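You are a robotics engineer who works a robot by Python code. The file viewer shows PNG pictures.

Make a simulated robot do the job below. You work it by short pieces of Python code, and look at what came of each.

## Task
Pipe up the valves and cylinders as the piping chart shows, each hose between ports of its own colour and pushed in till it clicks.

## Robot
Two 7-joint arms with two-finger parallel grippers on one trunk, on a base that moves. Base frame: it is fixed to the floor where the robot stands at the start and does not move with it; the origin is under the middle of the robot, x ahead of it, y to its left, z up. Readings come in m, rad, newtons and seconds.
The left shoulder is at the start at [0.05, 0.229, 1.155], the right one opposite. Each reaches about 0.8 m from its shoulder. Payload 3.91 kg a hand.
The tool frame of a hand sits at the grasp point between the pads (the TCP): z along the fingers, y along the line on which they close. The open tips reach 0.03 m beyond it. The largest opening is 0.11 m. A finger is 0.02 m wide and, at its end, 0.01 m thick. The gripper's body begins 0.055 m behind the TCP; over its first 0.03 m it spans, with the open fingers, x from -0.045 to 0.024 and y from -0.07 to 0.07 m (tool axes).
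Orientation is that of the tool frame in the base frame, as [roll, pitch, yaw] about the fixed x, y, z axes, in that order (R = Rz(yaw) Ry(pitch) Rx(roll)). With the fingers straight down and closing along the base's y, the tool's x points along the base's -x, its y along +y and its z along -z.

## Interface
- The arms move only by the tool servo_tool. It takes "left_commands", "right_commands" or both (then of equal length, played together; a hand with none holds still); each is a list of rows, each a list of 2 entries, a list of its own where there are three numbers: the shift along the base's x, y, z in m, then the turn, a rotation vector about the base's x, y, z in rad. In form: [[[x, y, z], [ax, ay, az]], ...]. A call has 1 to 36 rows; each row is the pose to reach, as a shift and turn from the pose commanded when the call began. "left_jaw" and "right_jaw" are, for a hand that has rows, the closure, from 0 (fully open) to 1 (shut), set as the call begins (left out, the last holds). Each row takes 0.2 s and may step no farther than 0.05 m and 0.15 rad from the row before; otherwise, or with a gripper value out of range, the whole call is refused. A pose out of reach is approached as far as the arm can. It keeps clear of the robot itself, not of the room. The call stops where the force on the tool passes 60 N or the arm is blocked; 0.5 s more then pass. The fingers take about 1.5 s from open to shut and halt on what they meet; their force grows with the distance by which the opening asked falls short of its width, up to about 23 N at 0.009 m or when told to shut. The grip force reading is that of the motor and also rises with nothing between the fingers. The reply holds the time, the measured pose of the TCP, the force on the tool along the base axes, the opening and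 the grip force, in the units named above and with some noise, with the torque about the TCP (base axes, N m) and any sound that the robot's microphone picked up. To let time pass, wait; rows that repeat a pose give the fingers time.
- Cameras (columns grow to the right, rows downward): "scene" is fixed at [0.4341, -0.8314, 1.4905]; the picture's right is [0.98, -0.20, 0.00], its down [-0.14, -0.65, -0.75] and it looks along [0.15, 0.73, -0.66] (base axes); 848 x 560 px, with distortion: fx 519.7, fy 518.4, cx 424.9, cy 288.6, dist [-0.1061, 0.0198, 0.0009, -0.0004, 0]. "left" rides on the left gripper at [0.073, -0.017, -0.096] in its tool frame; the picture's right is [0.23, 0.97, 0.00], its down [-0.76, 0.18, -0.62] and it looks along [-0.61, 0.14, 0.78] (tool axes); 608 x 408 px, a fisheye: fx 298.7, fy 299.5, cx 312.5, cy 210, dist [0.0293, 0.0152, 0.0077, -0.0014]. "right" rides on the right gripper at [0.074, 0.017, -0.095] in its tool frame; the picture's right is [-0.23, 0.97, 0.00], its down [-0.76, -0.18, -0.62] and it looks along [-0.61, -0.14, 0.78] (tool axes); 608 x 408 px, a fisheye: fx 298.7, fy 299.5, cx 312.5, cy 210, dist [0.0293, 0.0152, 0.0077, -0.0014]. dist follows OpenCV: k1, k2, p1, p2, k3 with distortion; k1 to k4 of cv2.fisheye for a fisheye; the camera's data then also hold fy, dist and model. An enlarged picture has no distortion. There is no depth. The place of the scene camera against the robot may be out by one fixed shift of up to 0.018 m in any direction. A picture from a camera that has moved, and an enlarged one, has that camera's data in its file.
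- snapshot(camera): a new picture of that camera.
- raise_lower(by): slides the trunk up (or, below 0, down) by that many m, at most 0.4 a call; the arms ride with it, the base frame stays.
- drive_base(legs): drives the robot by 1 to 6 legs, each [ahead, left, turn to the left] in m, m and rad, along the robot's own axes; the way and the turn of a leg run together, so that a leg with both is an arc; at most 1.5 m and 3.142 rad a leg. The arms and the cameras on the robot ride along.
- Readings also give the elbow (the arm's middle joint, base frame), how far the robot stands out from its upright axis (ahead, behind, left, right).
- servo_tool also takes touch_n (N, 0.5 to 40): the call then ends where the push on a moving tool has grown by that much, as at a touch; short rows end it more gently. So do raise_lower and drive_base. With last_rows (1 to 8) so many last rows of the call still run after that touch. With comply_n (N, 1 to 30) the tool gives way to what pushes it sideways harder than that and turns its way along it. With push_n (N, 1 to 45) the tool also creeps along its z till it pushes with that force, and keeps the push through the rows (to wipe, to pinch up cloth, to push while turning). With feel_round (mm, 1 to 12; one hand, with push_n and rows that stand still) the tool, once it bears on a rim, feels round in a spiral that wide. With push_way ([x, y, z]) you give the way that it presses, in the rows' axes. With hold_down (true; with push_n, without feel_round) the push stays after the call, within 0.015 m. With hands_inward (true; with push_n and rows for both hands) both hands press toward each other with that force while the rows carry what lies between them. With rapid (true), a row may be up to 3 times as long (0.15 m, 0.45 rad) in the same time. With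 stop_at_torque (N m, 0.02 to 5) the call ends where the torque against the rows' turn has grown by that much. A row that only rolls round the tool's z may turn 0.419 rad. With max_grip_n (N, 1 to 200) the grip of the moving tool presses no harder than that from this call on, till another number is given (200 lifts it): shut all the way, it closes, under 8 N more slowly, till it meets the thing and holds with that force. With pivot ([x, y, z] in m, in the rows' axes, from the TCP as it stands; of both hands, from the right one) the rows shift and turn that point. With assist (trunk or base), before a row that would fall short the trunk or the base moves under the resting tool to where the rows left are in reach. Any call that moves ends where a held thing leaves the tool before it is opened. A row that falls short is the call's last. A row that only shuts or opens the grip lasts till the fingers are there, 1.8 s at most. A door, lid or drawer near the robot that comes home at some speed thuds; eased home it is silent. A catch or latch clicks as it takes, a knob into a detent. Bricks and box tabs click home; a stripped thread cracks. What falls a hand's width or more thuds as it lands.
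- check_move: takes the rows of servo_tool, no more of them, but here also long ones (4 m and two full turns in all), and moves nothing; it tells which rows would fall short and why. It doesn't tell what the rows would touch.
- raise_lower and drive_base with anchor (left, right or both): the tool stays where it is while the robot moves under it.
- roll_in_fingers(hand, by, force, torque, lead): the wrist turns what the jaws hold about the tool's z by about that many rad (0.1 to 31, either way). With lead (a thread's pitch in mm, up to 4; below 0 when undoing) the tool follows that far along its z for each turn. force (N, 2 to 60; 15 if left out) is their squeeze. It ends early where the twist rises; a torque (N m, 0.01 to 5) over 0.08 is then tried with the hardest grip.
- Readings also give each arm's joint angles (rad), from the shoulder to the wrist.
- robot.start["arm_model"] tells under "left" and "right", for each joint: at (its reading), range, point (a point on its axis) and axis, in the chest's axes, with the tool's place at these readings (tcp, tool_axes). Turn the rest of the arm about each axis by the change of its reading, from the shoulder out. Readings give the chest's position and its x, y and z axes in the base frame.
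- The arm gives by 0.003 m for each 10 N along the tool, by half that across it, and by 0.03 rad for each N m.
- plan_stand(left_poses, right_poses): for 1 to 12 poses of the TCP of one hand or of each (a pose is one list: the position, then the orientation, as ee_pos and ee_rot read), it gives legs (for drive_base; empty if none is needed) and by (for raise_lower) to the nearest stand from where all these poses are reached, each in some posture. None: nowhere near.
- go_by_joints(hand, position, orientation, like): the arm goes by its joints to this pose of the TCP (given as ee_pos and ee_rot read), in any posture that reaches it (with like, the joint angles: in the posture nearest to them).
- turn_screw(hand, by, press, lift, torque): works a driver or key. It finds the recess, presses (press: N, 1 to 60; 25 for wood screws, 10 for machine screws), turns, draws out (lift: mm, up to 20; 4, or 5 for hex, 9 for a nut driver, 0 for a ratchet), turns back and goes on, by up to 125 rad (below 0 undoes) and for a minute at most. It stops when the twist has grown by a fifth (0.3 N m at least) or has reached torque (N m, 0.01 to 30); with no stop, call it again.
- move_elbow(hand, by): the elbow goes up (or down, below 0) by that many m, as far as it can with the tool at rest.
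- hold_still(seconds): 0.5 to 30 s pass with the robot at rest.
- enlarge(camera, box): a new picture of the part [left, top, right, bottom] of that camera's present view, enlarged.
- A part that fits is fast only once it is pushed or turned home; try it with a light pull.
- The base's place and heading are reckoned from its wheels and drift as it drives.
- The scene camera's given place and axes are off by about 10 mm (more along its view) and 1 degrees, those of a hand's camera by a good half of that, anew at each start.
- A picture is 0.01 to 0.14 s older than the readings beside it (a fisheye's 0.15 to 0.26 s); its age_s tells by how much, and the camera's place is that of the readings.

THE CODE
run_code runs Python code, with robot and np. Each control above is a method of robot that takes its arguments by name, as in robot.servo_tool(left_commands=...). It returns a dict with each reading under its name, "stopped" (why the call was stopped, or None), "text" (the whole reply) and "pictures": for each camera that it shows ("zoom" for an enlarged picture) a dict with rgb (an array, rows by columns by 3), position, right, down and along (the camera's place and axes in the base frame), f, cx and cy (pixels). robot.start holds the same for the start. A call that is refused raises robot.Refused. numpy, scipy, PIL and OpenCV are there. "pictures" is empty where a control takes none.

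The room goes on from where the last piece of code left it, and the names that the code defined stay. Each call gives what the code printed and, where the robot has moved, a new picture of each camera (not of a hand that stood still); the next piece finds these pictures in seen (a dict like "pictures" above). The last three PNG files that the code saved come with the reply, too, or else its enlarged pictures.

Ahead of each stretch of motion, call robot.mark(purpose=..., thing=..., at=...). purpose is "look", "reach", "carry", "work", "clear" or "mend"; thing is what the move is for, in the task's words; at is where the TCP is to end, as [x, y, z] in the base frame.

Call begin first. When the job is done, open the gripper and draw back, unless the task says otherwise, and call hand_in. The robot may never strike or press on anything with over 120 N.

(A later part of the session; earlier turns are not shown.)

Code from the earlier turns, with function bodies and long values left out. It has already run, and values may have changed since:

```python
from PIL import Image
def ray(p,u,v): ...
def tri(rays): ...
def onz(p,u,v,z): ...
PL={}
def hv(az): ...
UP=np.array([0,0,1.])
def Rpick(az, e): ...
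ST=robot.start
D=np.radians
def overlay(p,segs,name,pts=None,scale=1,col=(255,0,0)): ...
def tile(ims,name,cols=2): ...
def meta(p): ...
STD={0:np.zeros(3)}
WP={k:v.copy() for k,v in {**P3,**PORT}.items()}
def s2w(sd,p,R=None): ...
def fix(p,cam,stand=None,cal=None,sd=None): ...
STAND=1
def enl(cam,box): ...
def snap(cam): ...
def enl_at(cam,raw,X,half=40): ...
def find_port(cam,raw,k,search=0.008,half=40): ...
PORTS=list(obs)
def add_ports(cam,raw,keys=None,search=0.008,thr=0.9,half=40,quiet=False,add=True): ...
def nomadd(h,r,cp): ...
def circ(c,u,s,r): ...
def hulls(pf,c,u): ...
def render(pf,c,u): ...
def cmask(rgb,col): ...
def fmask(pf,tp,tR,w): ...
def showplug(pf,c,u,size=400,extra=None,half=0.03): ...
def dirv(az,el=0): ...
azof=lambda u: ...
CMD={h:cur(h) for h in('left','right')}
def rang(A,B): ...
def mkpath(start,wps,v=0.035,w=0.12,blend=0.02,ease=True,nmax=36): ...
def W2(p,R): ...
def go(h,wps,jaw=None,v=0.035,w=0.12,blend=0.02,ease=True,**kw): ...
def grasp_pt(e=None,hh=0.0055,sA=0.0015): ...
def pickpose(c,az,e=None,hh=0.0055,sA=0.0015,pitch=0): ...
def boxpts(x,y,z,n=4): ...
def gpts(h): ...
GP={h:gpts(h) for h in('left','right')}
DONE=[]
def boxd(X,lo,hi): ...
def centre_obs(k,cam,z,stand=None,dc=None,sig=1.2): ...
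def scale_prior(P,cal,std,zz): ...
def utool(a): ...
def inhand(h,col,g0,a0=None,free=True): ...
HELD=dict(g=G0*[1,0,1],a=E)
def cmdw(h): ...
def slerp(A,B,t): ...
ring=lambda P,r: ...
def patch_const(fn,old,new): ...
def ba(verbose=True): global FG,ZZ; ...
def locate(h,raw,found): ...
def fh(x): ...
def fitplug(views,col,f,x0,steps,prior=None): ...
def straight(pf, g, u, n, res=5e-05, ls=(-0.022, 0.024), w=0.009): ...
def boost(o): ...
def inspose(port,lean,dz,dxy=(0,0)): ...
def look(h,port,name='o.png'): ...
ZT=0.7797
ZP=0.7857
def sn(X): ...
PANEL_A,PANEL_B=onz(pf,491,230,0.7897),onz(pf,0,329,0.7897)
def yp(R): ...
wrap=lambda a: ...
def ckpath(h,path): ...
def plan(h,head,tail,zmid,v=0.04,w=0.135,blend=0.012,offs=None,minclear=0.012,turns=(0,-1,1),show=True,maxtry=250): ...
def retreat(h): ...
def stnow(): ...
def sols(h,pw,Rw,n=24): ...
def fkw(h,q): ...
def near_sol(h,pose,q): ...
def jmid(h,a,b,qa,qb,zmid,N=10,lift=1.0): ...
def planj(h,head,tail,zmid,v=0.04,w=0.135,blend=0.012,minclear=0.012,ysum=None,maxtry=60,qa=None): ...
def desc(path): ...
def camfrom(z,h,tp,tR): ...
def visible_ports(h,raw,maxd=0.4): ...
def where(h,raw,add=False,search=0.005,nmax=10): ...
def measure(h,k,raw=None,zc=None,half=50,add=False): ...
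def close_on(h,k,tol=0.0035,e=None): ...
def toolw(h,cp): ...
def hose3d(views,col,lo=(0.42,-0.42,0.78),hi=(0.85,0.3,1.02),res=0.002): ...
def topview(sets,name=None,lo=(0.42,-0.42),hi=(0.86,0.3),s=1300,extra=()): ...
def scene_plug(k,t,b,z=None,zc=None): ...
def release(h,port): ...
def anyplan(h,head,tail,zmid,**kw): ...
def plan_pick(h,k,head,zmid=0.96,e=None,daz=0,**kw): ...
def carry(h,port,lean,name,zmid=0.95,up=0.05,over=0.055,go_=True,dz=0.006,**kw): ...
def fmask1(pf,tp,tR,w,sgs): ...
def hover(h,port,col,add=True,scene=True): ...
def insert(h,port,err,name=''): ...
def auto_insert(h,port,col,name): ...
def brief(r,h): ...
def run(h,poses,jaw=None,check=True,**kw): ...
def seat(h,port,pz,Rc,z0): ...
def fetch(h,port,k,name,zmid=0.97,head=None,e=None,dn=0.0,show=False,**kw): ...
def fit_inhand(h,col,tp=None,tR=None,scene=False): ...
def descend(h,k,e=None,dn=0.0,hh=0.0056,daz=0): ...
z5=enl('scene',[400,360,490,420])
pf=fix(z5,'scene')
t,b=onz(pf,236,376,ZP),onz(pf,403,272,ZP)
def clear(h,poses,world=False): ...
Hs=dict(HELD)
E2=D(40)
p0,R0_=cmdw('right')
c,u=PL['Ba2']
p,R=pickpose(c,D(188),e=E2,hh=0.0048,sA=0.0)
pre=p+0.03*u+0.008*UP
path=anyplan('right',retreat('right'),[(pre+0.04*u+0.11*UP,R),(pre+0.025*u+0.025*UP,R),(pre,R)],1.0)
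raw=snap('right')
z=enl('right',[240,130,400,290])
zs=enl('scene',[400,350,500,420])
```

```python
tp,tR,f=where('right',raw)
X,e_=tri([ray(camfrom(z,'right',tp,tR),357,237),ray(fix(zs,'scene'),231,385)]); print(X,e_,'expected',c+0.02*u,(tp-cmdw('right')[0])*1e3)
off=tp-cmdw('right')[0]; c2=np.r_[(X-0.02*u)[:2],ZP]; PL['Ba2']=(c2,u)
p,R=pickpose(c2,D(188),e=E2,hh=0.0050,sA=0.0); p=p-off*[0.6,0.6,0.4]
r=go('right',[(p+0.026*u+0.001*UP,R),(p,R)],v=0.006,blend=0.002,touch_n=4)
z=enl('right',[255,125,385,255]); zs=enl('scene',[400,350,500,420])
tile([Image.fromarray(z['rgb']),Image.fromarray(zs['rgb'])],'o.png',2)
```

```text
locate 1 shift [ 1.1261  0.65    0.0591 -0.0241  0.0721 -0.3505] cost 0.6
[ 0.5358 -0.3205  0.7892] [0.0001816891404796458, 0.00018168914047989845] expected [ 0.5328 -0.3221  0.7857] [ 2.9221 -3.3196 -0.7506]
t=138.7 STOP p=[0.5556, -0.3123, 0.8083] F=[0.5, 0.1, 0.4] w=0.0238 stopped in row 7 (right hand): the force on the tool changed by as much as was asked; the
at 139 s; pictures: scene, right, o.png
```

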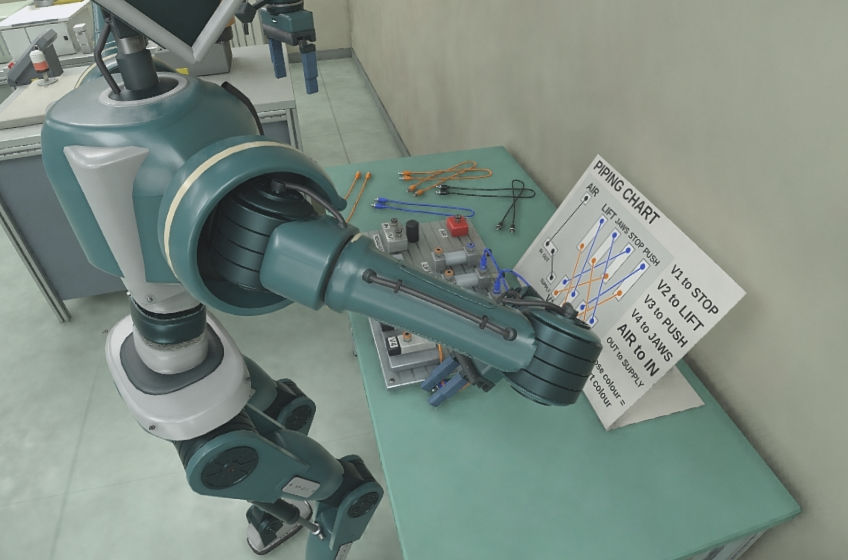

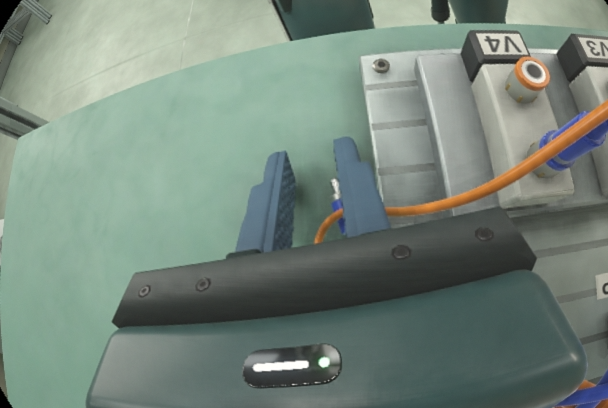

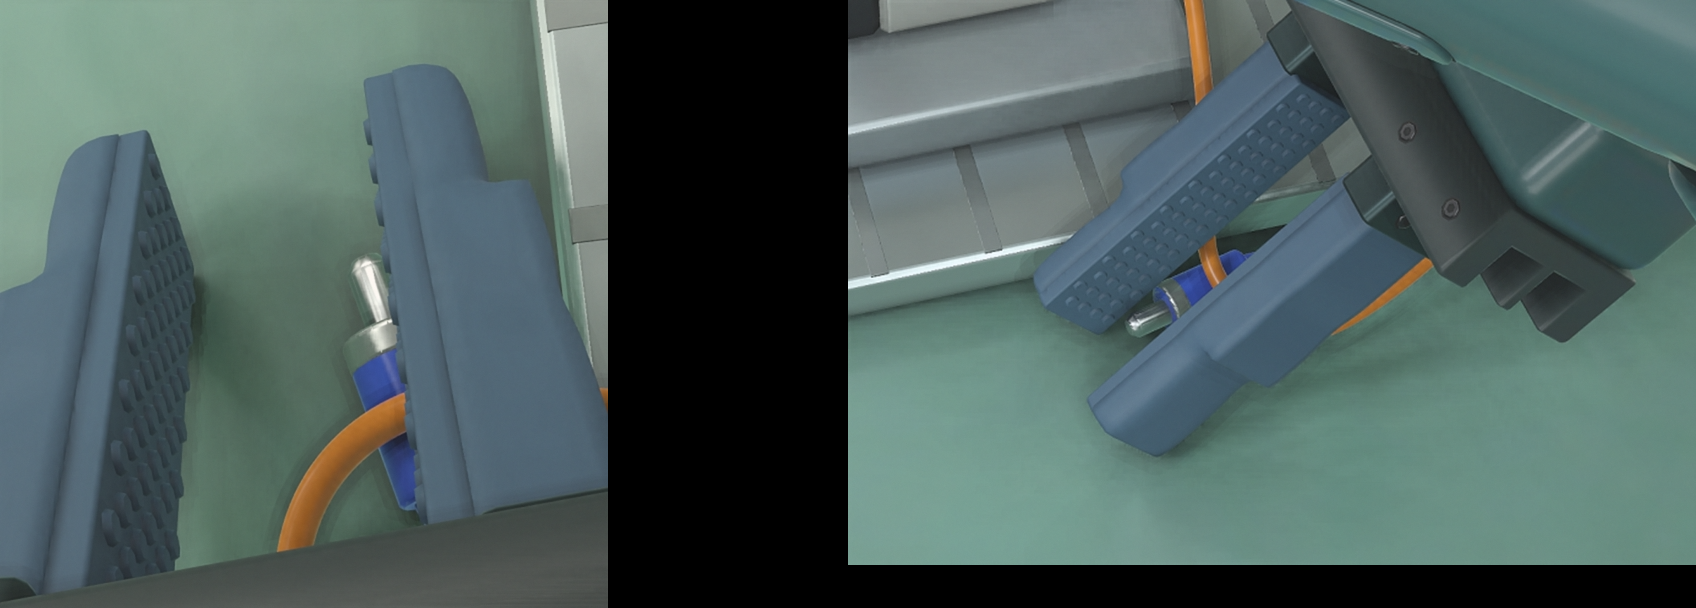

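```python
raw=snap('right'); tp,tR,f=where('right',raw); ph,ps_=camfrom(z,'right',tp,tR),fix(zs,'scene')
T,e_=tri([ray(ph,362,260),ray(ps_,281,327)]); print('tip',T,e_,'in tool',tR.T@(T-tp))
x,sc_=fitplug([(ph,fmask(ph,tp,tR,0.0238)),(ps_,fmask1(ps_,tp,tR,0.0238,[-1]))],'B',lambda x:(x[:3],dirv(x[3],x[4])),np.r_[T-0.02*u,D(200),0],[0.001]*3+[0.03,0.03],prior=[0.002]*3+[0.1,0.1]); print(x,np.degrees(x[3:]),sc_)
c3,u3=x[:3],dirv(x[3],x[4])
for nm,X in dict(R_in=(-0.0098,0.0119,0.03),R_out=(-0.0098,0.0219,0.03),L_in=(-0.0098,-0.0119,0.03)).items():
    W=tp+tR@np.array(X); e_=(PANEL_B-PANEL_A)/np.linalg.norm(PANEL_B-PANEL_A); print(nm,W,'s,n',(W-c3)@u3*1e3,(W-c3)@np.cross(UP,u3)*1e3,'to edge',np.cross(e_,W-PANEL_A)[2]*1e3)
print(clear('right',[(tp,tR)],True))
zl=enl('left',[0,0,110,110])
tile([showplug(ph,c3,u3,450),showplug(ps_,c3,u3,450),Image.fromarray(zl['rgb']).resize((450,450))],'o.png',3)
```

```text
locate 1 shift [ 2.0081  0.0971 -1.1527 -0.29    0.0258 -0.4288] cost 1.7
tip [ 0.5502 -0.3056  0.7856] [0.00043729628278222087, 0.00043729628278212844] in tool [-0.0086  0.0085  0.0238]
[ 0.569  -0.2993  0.7845  3.4095 -0.0046] [195.3478  -0.2609] 46.01858311787102
R_in [ 0.5459 -0.3028  0.7806] s,n 23.194038894823223 -2.796067563263729 to edge 21.937248778657157
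R_out [ 0.5445 -0.2928  0.7806] s,n 21.86493828056505 -12.707131240300086 to edge 11.993150461897772
L_in [ 0.5491 -0.3263  0.7807] s,n 26.357298356757497 20.79226398808286 to edge 45.604202772544504
{'chart': 0.1061, 'table': 0.0288, 'panel': 0.0134, 'plugs': 0.0199}
at 139 s; pictures: o.png
```

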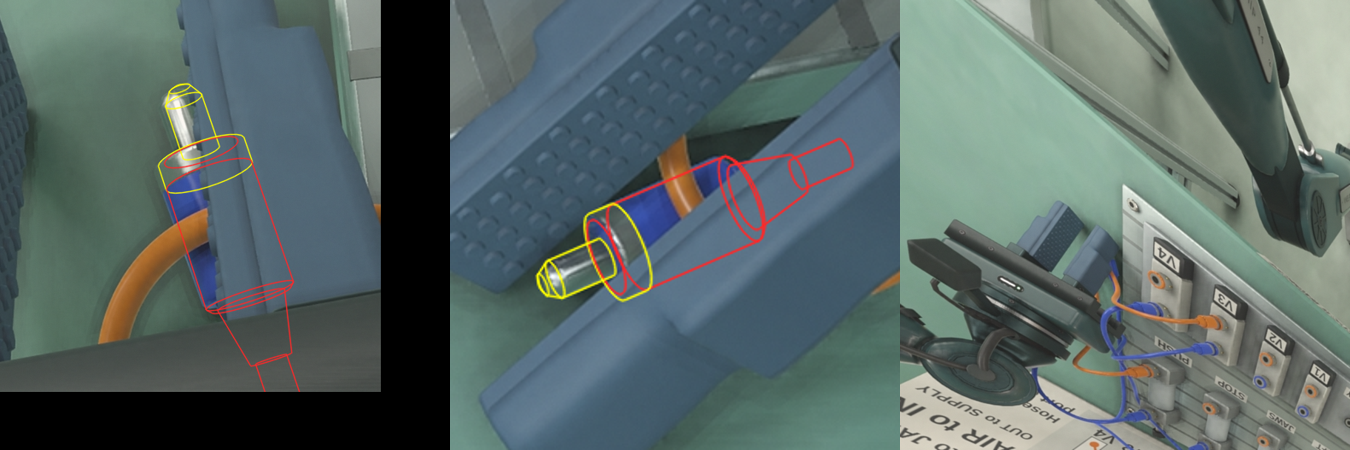

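```python
c3=np.r_[T[:2]-0.0203*u3[:2],ZP]; u3=dirv(D(195.5)); n3=np.cross(UP,u3); PL['Ba2']=(c3,u3)
off=tp-cmdw('right')[0]; p0,R0_=cmdw('right'); print(off)
p,R=pickpose(c3,D(186),e=E2,hh=0.0048,sA=0.012); p=p+0.0025*n3-off*[0.7,0.7,0.5]; print((p-p0)@u3,(p-p0)@n3,(p-p0)[2],clear('right',[(p,R)],True))
robot.mark(purpose='mend',thing='third blue hose: draw the loose plug out from under the arches',at=list(map(float,W2(p+0.04*u3+0.06*n3,R)[0])))
mid=p0+((p-p0)@n3)*n3+0.001*u3
r=go('right',[(mid,R),(p,R)],v=0.004,blend=0.001,touch_n=4)
z=enl('right',[255,125,385,255]); zs=enl('scene',[400,350,500,420])
tile([Image.fromarray(z['rgb']).resize((450,450)),Image.fromarray(zs['rgb']).resize((675,450))],'o.png',2)
```

```text
[ 0.0028 -0.0009 -0.0006]
-0.014491217439026063 -0.00621561296675755 -0.00010970552504629971 {'chart': 0.0965, 'table': 0.0291, 'panel': 0.0031, 'plugs': 0.0103}
t=140.6 STOP p=[0.5613, -0.3058, 0.8072] F=[0.4, -0.1, -0.5] w=0.0234 stopped in row 7 (right hand): the force on the tool changed by as much as was asked; the
at 141 s; pictures: scene, right, o.png
```

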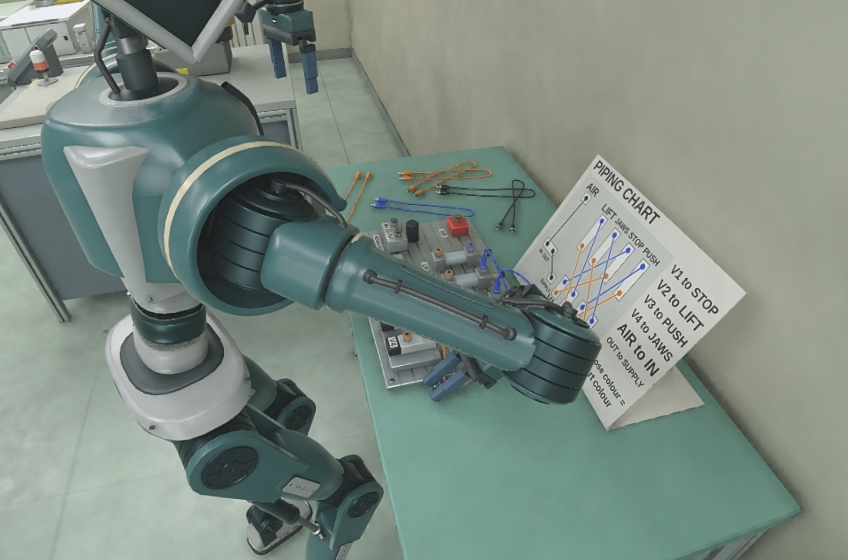

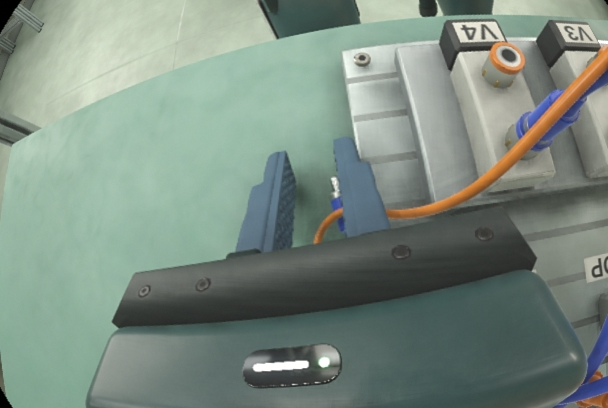

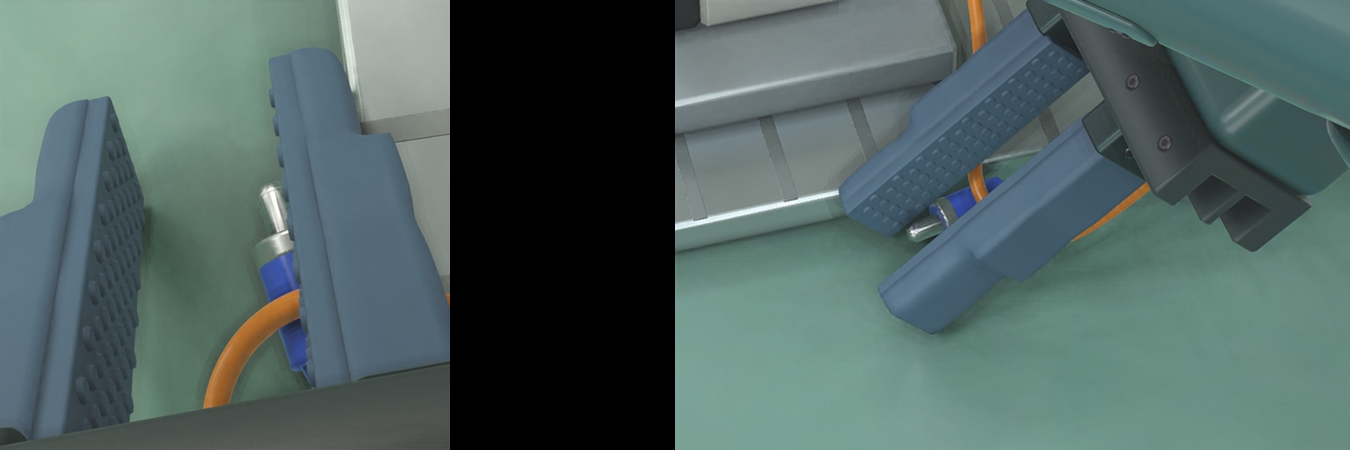

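```python
p0,R0_=cmdw('right'); A=np.array([-0.0098,0,0.03]); PA=p0+R0_@A; psi,th=yp(R0_); E3=D(66)
def atA(P,psi,th): R=Rpick(psi,th); return P-R@A,R
wps=[atA(PA+0.0012*UP+0.001*np.cross(UP,hv(psi)),psi,th+(E3-th)*t) for t in(0.25,0.5,0.75,1.0)]
print(PA,clear('right',wps,True))
r=go('right',wps,v=0.01,w=0.08,blend=0.0005)
raw=snap('right'); z=enl('right',[255,125,385,255]); zs=enl('scene',[400,350,500,420])
tile([Image.fromarray(z['rgb']),Image.fromarray(zs['rgb'])],'o.png',2)
```

```text
[ 0.55   -0.3051  0.7813] {'chart': 0.1299, 'table': 0.0403, 'panel': 0.017, 'plugs': 0.016}
t=142.5  p=[0.5477, -0.3072, 0.8128] F=[0.1, 0.0, -0.1] w=0.0236
at 143 s; pictures: scene, right, o.png
```

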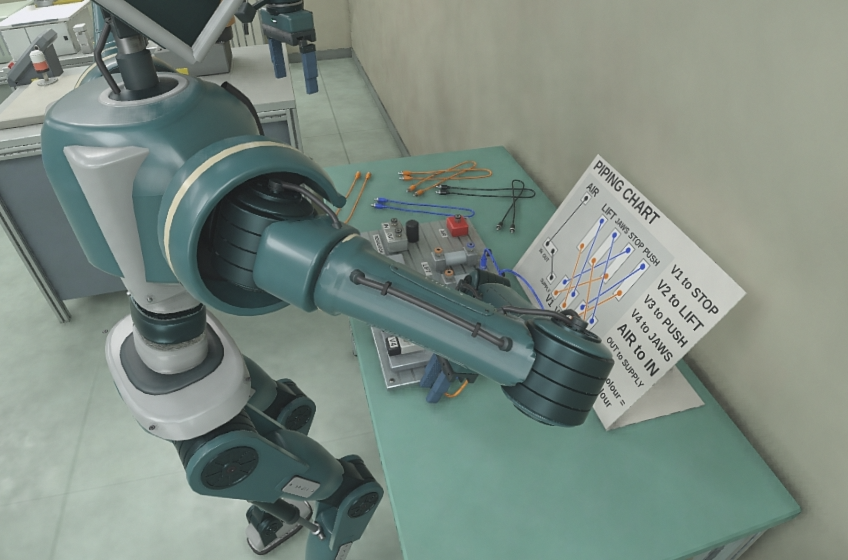

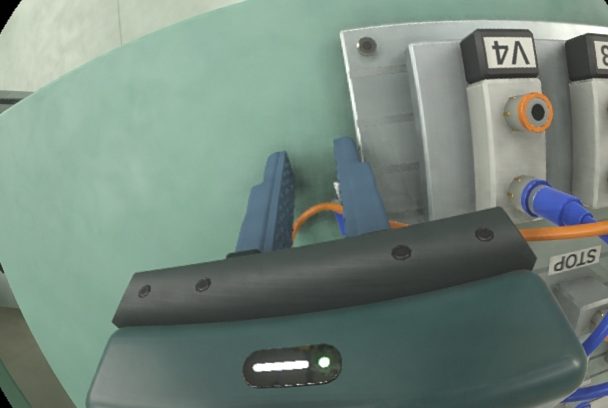

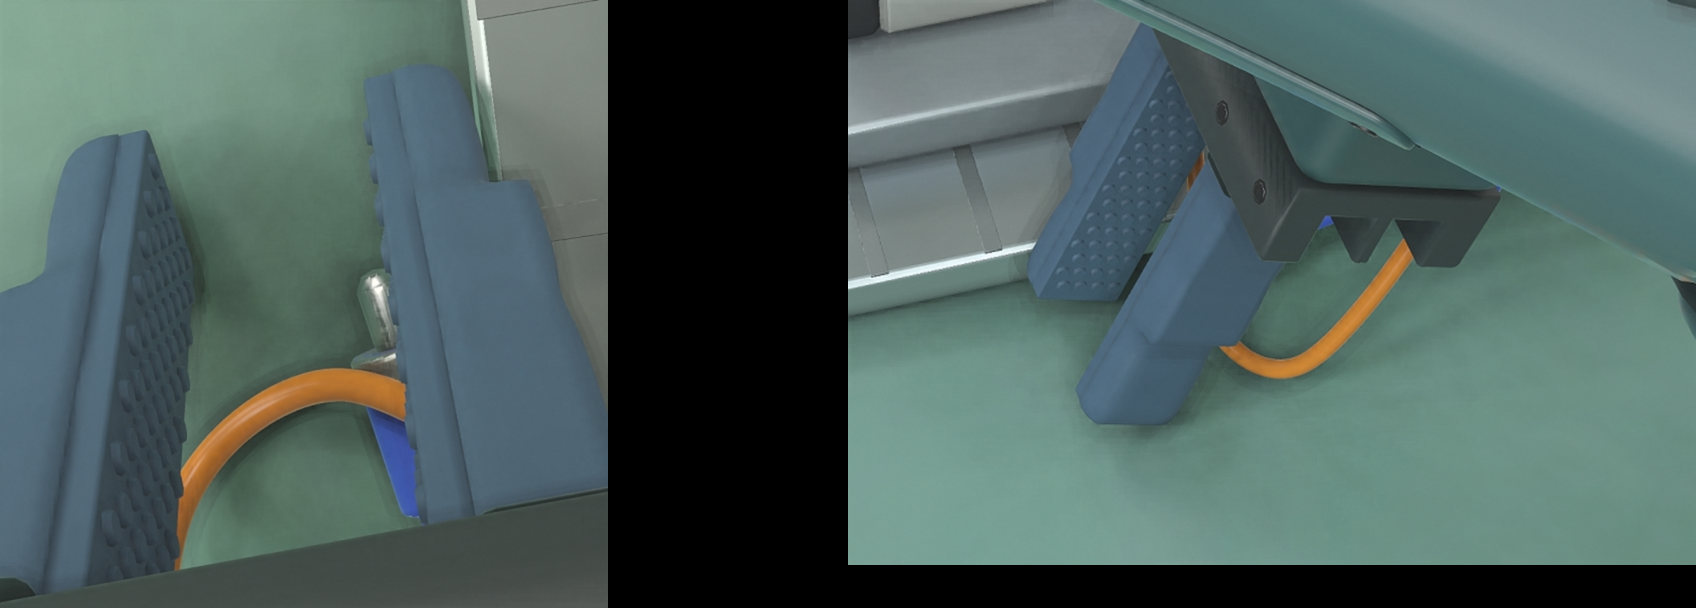

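```python
tp,tR,f=where('right',raw); ph=camfrom(z,'right',tp,tR)
T=onz(ph,374,275,ZP); a_,b_=onz(ph,353,366,ZP),onz(ph,401,512,ZP); u3=(a_-b_)/np.linalg.norm(a_-b_); n3=np.cross(UP,u3); c3=T-0.0200*u3; print(T,c3,np.degrees(azof(u3)),'edge line n',(a_-c3)@n3)
e_=(PANEL_B-PANEL_A)/np.linalg.norm(PANEL_B-PANEL_A); toedge=lambda W:np.cross(e_,W-PANEL_A)[2]*1e3
print('plug to edge: tip,centre,rear',toedge(T),toedge(c3),toedge(c3-0.0105*u3))
for nm,X in dict(R_in=(-0.0098,0.0118,0.03),R_out=(-0.0098,0.0218,0.03),RB_out=(0.0098,0.0218,0.03),L_in=(-0.0098,-0.0118,0.03)).items():
    W=tp+tR@np.array(X); print(nm,W,'s,n %.1f %.1f'%((W-c3)@u3*1e3,(W-c3)@n3*1e3),'to edge %.1f'%toedge(W))
print(tp-cmdw('right')[0]); overlay(ph,[(PANEL_A,PANEL_A+0.3*e_)],None).resize((400,400)).save('o.png')
```

```text
locate 1 shift [ 1.2562  0.2536  0.155   0.0212  0.0933 -0.3054] cost 0.6
[ 0.5549 -0.2976  0.7857] [ 0.5745 -0.2936  0.7857] -168.36352946419208 edge line n 0.0057598290743566885
plug to edge: tip,centre,rear 17.088680162896512 13.621154087285438 11.800702897589652
R_in [ 0.5505 -0.2954  0.782 ] s,n 23.9 -3.1 to edge 14.8
R_out [ 0.5494 -0.2855  0.7819] s,n 22.9 -13.0 to edge 4.8
RB_out [ 0.5317 -0.2873  0.79  ] s,n 40.7 -14.8 to edge 6.1
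L_in [ 0.5529 -0.3189  0.782 ] s,n 26.3 20.4 to edge 38.3
[ 0.0017 -0.0011 -0.0006]
at 143 s; pictures: o.png
```

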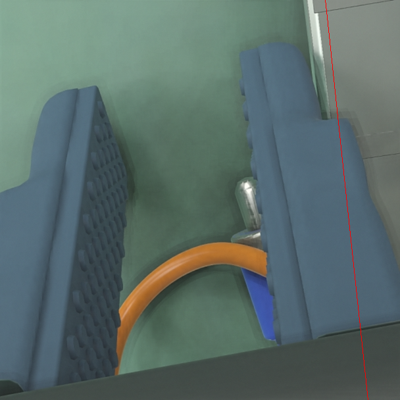

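```python
p0,R0_=cmdw('right')
r=go('right',[(p0-0.0095*u3-0.0005*n3-0.001*UP,R0_)],v=0.004,touch_n=4)
raw=snap('right'); z=enl('right',[255,125,385,255]); i1=Image.fromarray(z['rgb']).resize((450,450))
tp,tR,f=where('right',raw); ph=camfrom(z,'right',tp,tR)
i1=overlay(ph,[(c3+0.0106*u3,c3+0.0206*u3)],None).resize((500,500)); i1.save('o.png')
```

```text
t=143.8  p=[0.5562, -0.3051, 0.8111] F=[-1.9, -1.8, -0.2] w=0.0235  
 locate 1 shift [ 0.0672  0.0352  0.0187  0.002   0.0071 -0.0204] cost 0.0
at 144 s; pictures: scene, right, o.png
```

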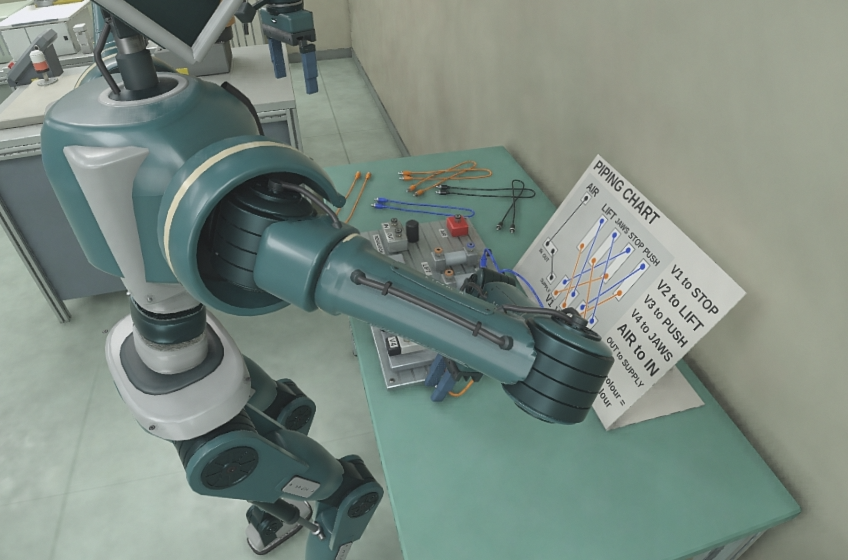

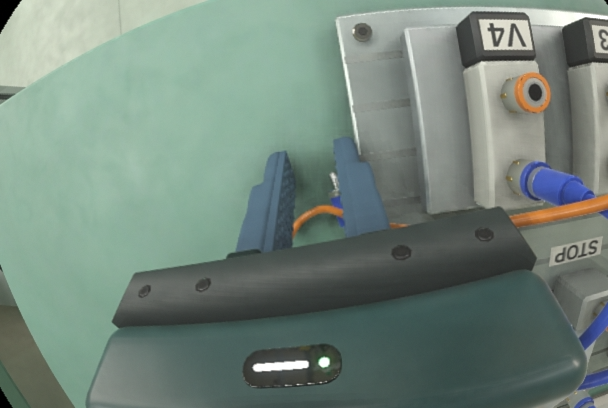

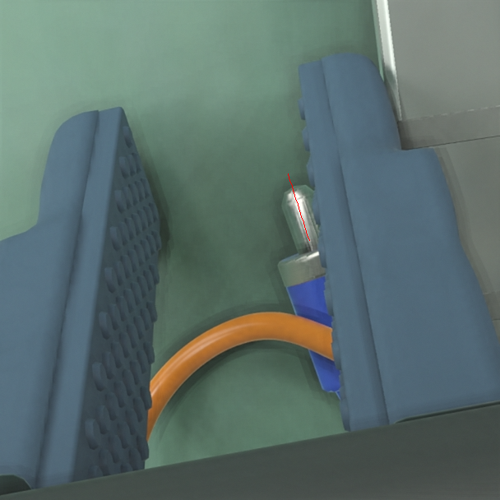

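```python
r=run('right',[CMD['right']],jaw=0.0); print(r['right_gripper_force'])
z=enl('right',[255,125,385,255]); zs=enl('scene',[400,350,500,420])
tile([Image.fromarray(z['rgb']).resize((450,450)),Image.fromarray(zs['rgb']).resize((675,450))],'o.png',2)
```

```text
t=144.6  p=[0.5574, -0.3034, 0.8118] F=[0.0, 0.3, 0.5] w=0.0043  
23.0
at 145 s; pictures: scene, right, o.png
```

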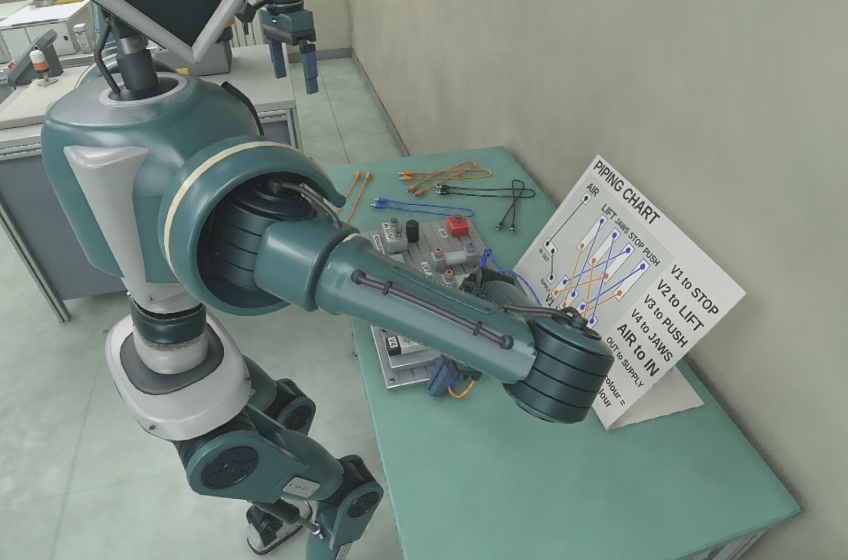

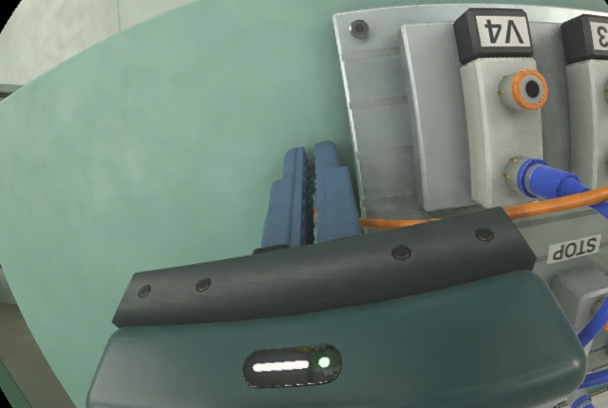

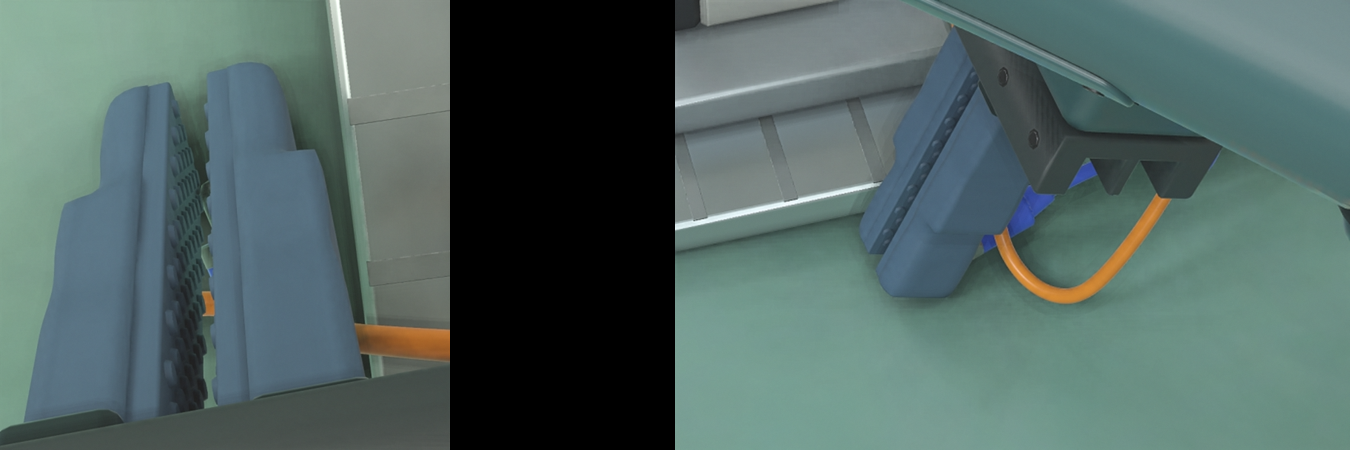

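```python
p0,R0_=cmdw('right'); PA=p0+R0_@A; psi,th=yp(R0_); za_=PA[2]+0.001
wps=[atA(np.array([x,y,za_]),D(a),th) for x,y,a in((0.535,-0.318,190),(0.535,-0.365,198),(0.572,-0.42,200))]
robot.mark(purpose='mend',thing='third blue hose: draw the loose plug into the open',at=list(map(float,W2(*wps[-1])[0])))
r=go('right',wps,v=0.012,blend=0.008,touch_n=5)
zs=enl('scene',[400,340,580,470]); zl=enl('left',[0,0,110,110])
tile([Image.fromarray(zs['rgb']).resize((675,450)),Image.fromarray(zl['rgb']).resize((450,450))],'o.png',2)
```

```text
t=150.7  p=[0.5687, -0.4207, 0.8118] F=[0.4, 1.0, 0.4] w=0.0043  q=[1.098, 1.358, -1.801, 2.002, -1.656, 1.281, -2.37]
at 151 s; pictures: scene, right, o.png
```

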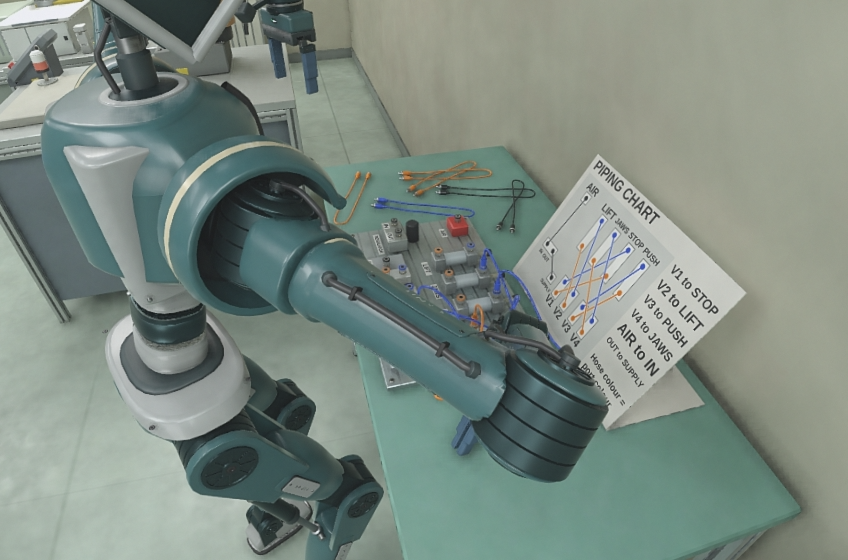

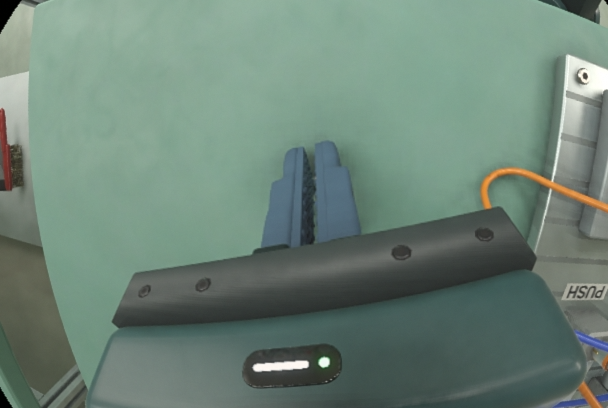

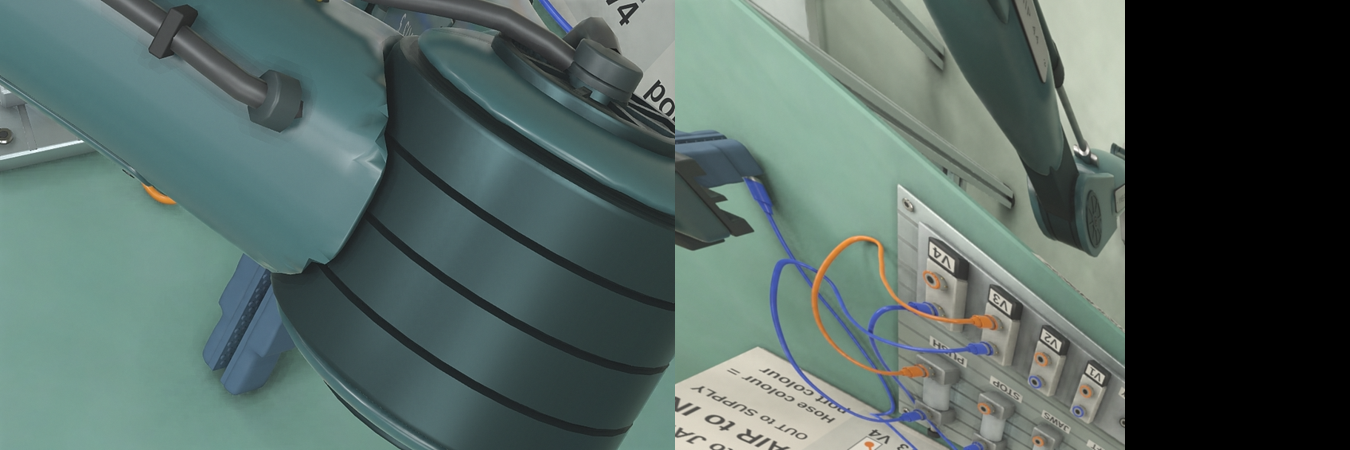

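```python
p0,R0_=cmdw('right'); PA=p0+R0_@A; psi,th=yp(R0_)
r=run('right',[CMD['right']]*2,jaw=0.021,check=False)
c=np.r_[(PA-0.016*hv(psi))[:2],ZP]; PL['Ba2']=(c,hv(psi)); im,off=measure('right','Ba2',half=55)
z=enl('right',[255,125,385,255]); tile([im,Image.fromarray(z['rgb']).resize((400,400))],'o.png',2)
```

```text
t=151.4  p=[0.5688, -0.4207, 0.8119] F=[0.6, -0.7, 0.3] w=0.0209  
Ba2 at [ 0.575  -0.4025  0.7857] az -155.7 moved [-12.  12.   0.] score 0 tool-cmd [ 1.5 -1.3 -1.1] in tool [-15.2  17.   22.9]
at 151 s; pictures: scene, right, o.png
```

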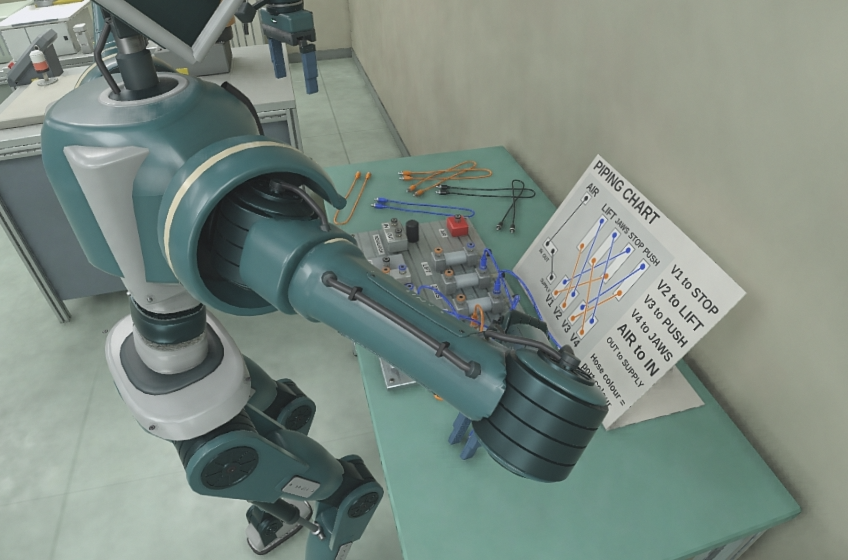

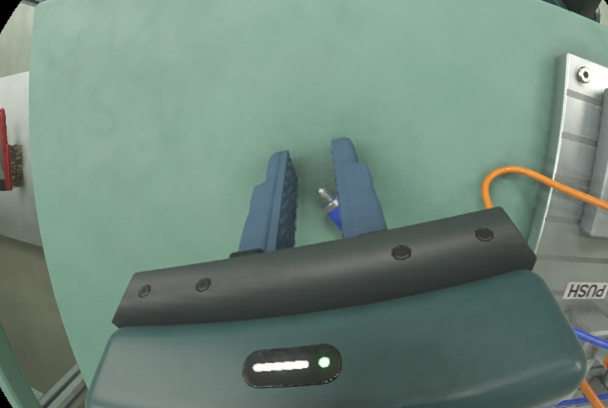

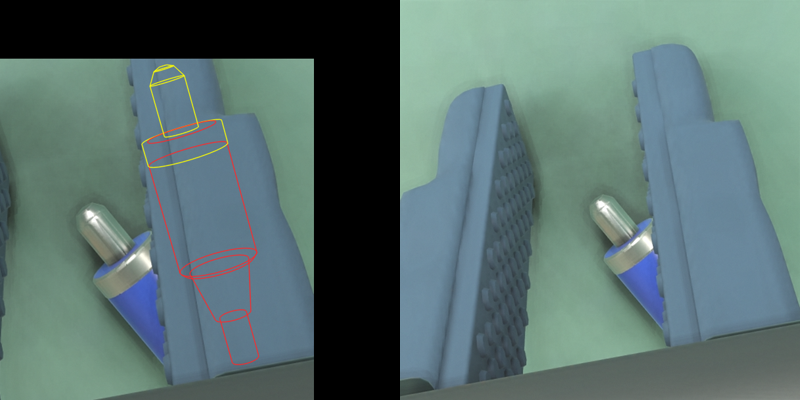

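```python
tp,tR=TP; ph=camfrom(z,'right',tp,tR)
T=onz(ph,300,302,ZP); a_,b_=onz(ph,310,394,ZP),onz(ph,400,521,ZP); u3=(a_-b_)/np.linalg.norm(a_-b_); c3=T-0.02*u3; PL['Ba2']=(c3,u3); print(c3,np.degrees(azof(u3))%360)
daz=-D(9); p,R=pickpose(c3,azof(u3)+daz,e=D(38)); print(clear('right',[(p,R)],True)); p0,R0_=cmdw('right')
robot.mark(purpose='reach',thing='third blue hose, second plug',at=list(map(float,W2(p,R)[0])))
r=go('right',[(p0+0.012*UP,R0_),(p+0.018*UP,R)],v=0.025,blend=0.004)
def descend(h,k,e=None,dn=0.0,hh=0.0056,daz=0,sA=0.0015):
    raw=snap(h); nomadd(h,ST,raw); c0=PL[k][0].copy(); im,off=measure(h,k,raw); c,u=PL[k]
    if np.linalg.norm(c-c0)>0.008: im.save('o.png'); print('MOVED MUCH'); return False
    p,R=pickpose(c,azof(u)+daz,e=e,hh=hh,sA=sA,pitch=np.arcsin(u[2])); p=p+dn*np.cross(UP,u)-off*[0.6,0.6,0.35]
    r=go(h,[(p+min(0.016,0.75*(cmdw(h)[0][2]-p[2]))*UP,R),(p,R)],v=0.008,blend=0.003,touch_n=4)
    if r['stopped'] and cmdw(h)[0][2]-p[2]>0.0035: measure(h,k)[0].save('o.png'); print('STOPPED EARLY',(cmdw(h)[0]-p)*1e3); return False
    return close_on(h,k,e=e)
ok=descend('right','Ba2',e=D(38),daz=daz,sA=0.001)
```

```text
[ 0.5934 -0.406   0.7857] 222.16185441918032
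{'chart': 0.083, 'table': 0.025, 'panel': 0.0432, 'plugs': 0.0676}
t=153.1  p=[0.6009, -0.3976, 0.8251] F=[0.9, 0.2, -0.6] w=0.0209  
Ba2 at [ 0.5928 -0.4047  0.7857] az -131.8 moved [-0.7  1.3  0. ] score 228 tool-cmd [ 0.7 -0.3  0.5] in tool [-20.7   1.8  37.3]
t=154.5  p=[0.598, -0.3958, 0.8069] F=[0.1, 0.0, 3.1] w=0.0209  
Ba2 at [ 0.5921 -0.4053  0.7857] az -133.4 moved [-0.6 -0.7  0. ] score 287 tool-cmd [ 0.3 -1.4  0.9] in tool [-6.4  0.6 26.4]
 h 4.9 sA 1.0 y 0.6 yaw -7.7
t=155.3  p=[0.5984, -0.3955, 0.8069] F=[1.0, -0.4, 3.4] w=0.0111  
 in hand: ds,dh,dy mm [ 0.6 -0.1  0.2] pitch,yaw deg [ 0.6 -0.6] score 201
at 155 s; pictures: scene, right, o.png
```

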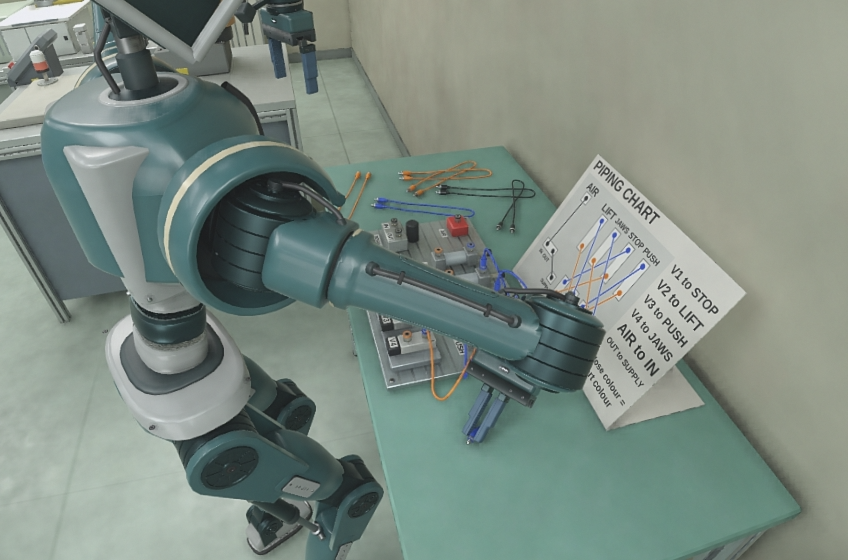

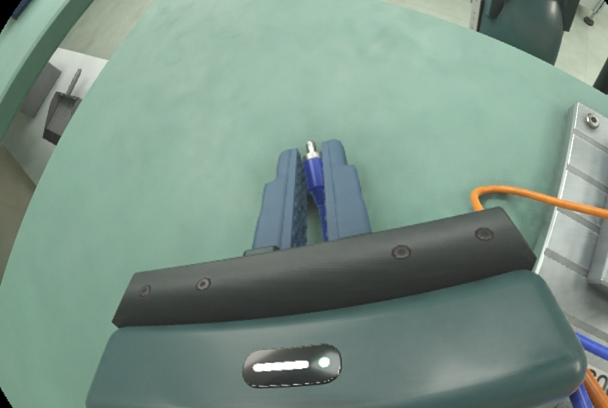

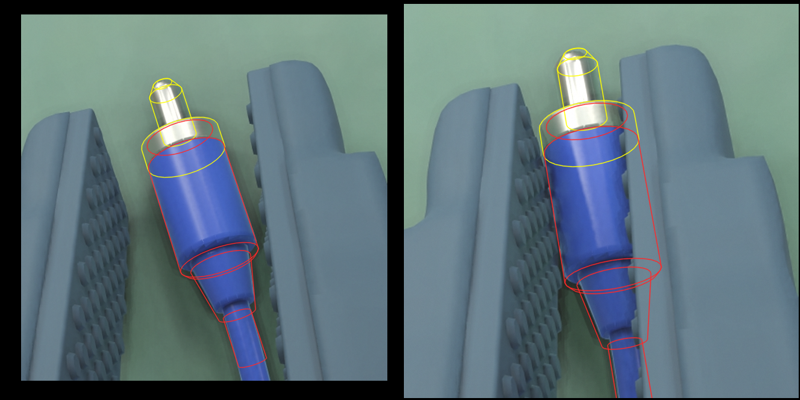

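```python
p0,R0_=cmdw('right'); psi,th=yp(R0_)
head=[(p0+0.015*UP,R0_),(p0+[0.035,-0.025,0.05],Rpick(psi-D(8),th+D(5))),(p0+[0.06,-0.01,0.14],Rpick(psi-D(15),th+D(20)))]
for lean in(165,172,180):
    pi_,Ri=inspose('V1b',lean,0.0065); path=anyplan('right',head,[(pi_+0.07*UP,Ri),(pi_,Ri)],1.01,v=0.035)
    if path: break
desc(path)
robot.mark(purpose='carry',thing='third blue hose to V1',at=list(map(float,path[-1][0]))); r=run('right',path)
err=hover('right','V1b','B',scene=False)
```

```text
planj 0 0.72 [ 1.66 -0.12 -1.95  1.77 -1.88  1.75 -0.5 ] 0.3 21 {'chart': 0.0953, 'table': 0.0363, 'panel': 0.0496, 'plugs': 0.0595}
[ 0.6   -0.396  0.817] [218.  38.] ytilt -0.0
[ 0.633 -0.418  0.859] [210.  44.] ytilt -0.0
[ 0.652 -0.409  0.925] [205.  54.] ytilt -0.0
[ 0.65  -0.362  0.97 ] [201.  61.] ytilt -8.0
[ 0.635 -0.299  0.995] [196.  68.] ytilt -17.0
[ 0.617 -0.234  1.008] [188.  81.] ytilt -24.0
[ 0.595 -0.169  1.008] [178.  99.] ytilt -24.0
[ 0.571 -0.108  0.995] [170. 114.] ytilt -18.0
[ 0.545 -0.051  0.971] [165. 124.] ytilt -7.0
[ 0.53  -0.022  0.918] [164. 128.] ytilt -0.0
[ 0.53  -0.022  0.883] [164. 128.] ytilt -0.0
t=160.0  p=[0.529, -0.0257, 0.8822] F=[0.1, -0.2, -0.2] w=0.011  q=[1.562, -0.176, -2.103, 1.681, -1.958, 1.632, -0.443]
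 locate 9 shift [0.1573 1.587  0.673  0.0694 1.1649 0.7476] cost 2.6
 in hand: ds,dh,dy mm [ 0.4 -0.   0.1] pitch,yaw deg [ 0.6 -2.4] score 190
 tip-port mm [-0.3 -1.7  6.2] axis [-0.013  0.007 -1.   ] port seen True tool-cmd [-0.1 -2.   0.2]
at 160 s; pictures: scene, right, h.png
```

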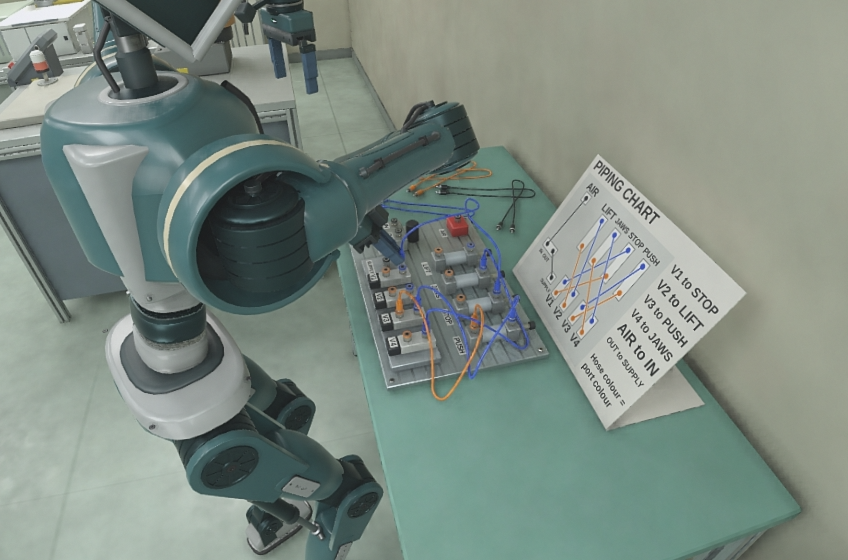

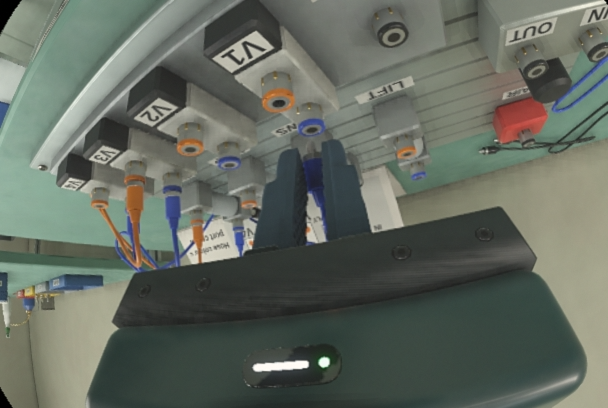

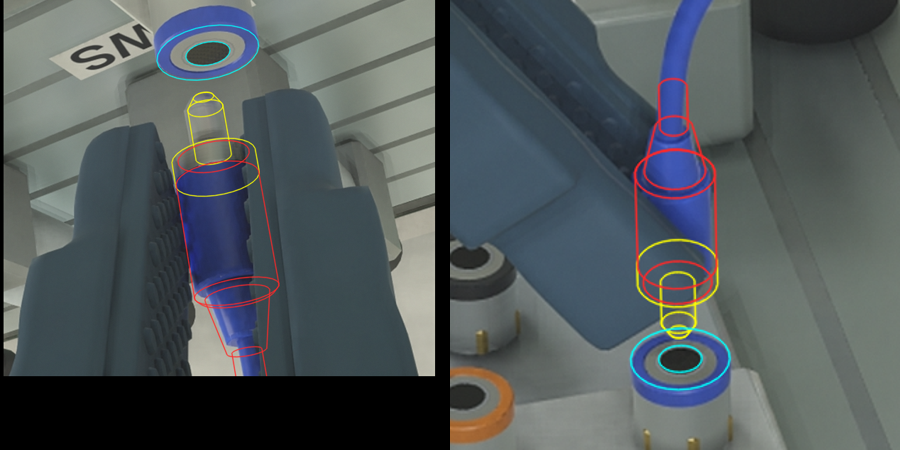

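```python
ok=insert('right','V1b',err+[0,-0.0004,0],'third blue hose')
a=Image.open('o.png').resize((600,300)); a.save('o.png')
za=enl('scene',[360,180,560,330]); zl=enl('left',[20,0,250,200]); tile([Image.fromarray(za['rgb']),Image.fromarray(zl['rgb'])],'a.png',2)
```

```text
t=161.3  p=[0.5308, -0.0222, 0.8736] F=[-0.5, 0.5, 3.6] w=0.011  
 depth 3.7
t=162.5  p=[0.5301, -0.0217, 0.8657] F=[-1.0, -4.0, 19.4] w=0.011 heard: snap 
 depth 11.6 snap
t=163.1  p=[0.5318, -0.0215, 0.868] F=[-0.9, -1.2, -5.2] w=0.011  
 pull -5.2 rose 2.3
at 163 s; pictures: scene, right, o.png, a.png
```

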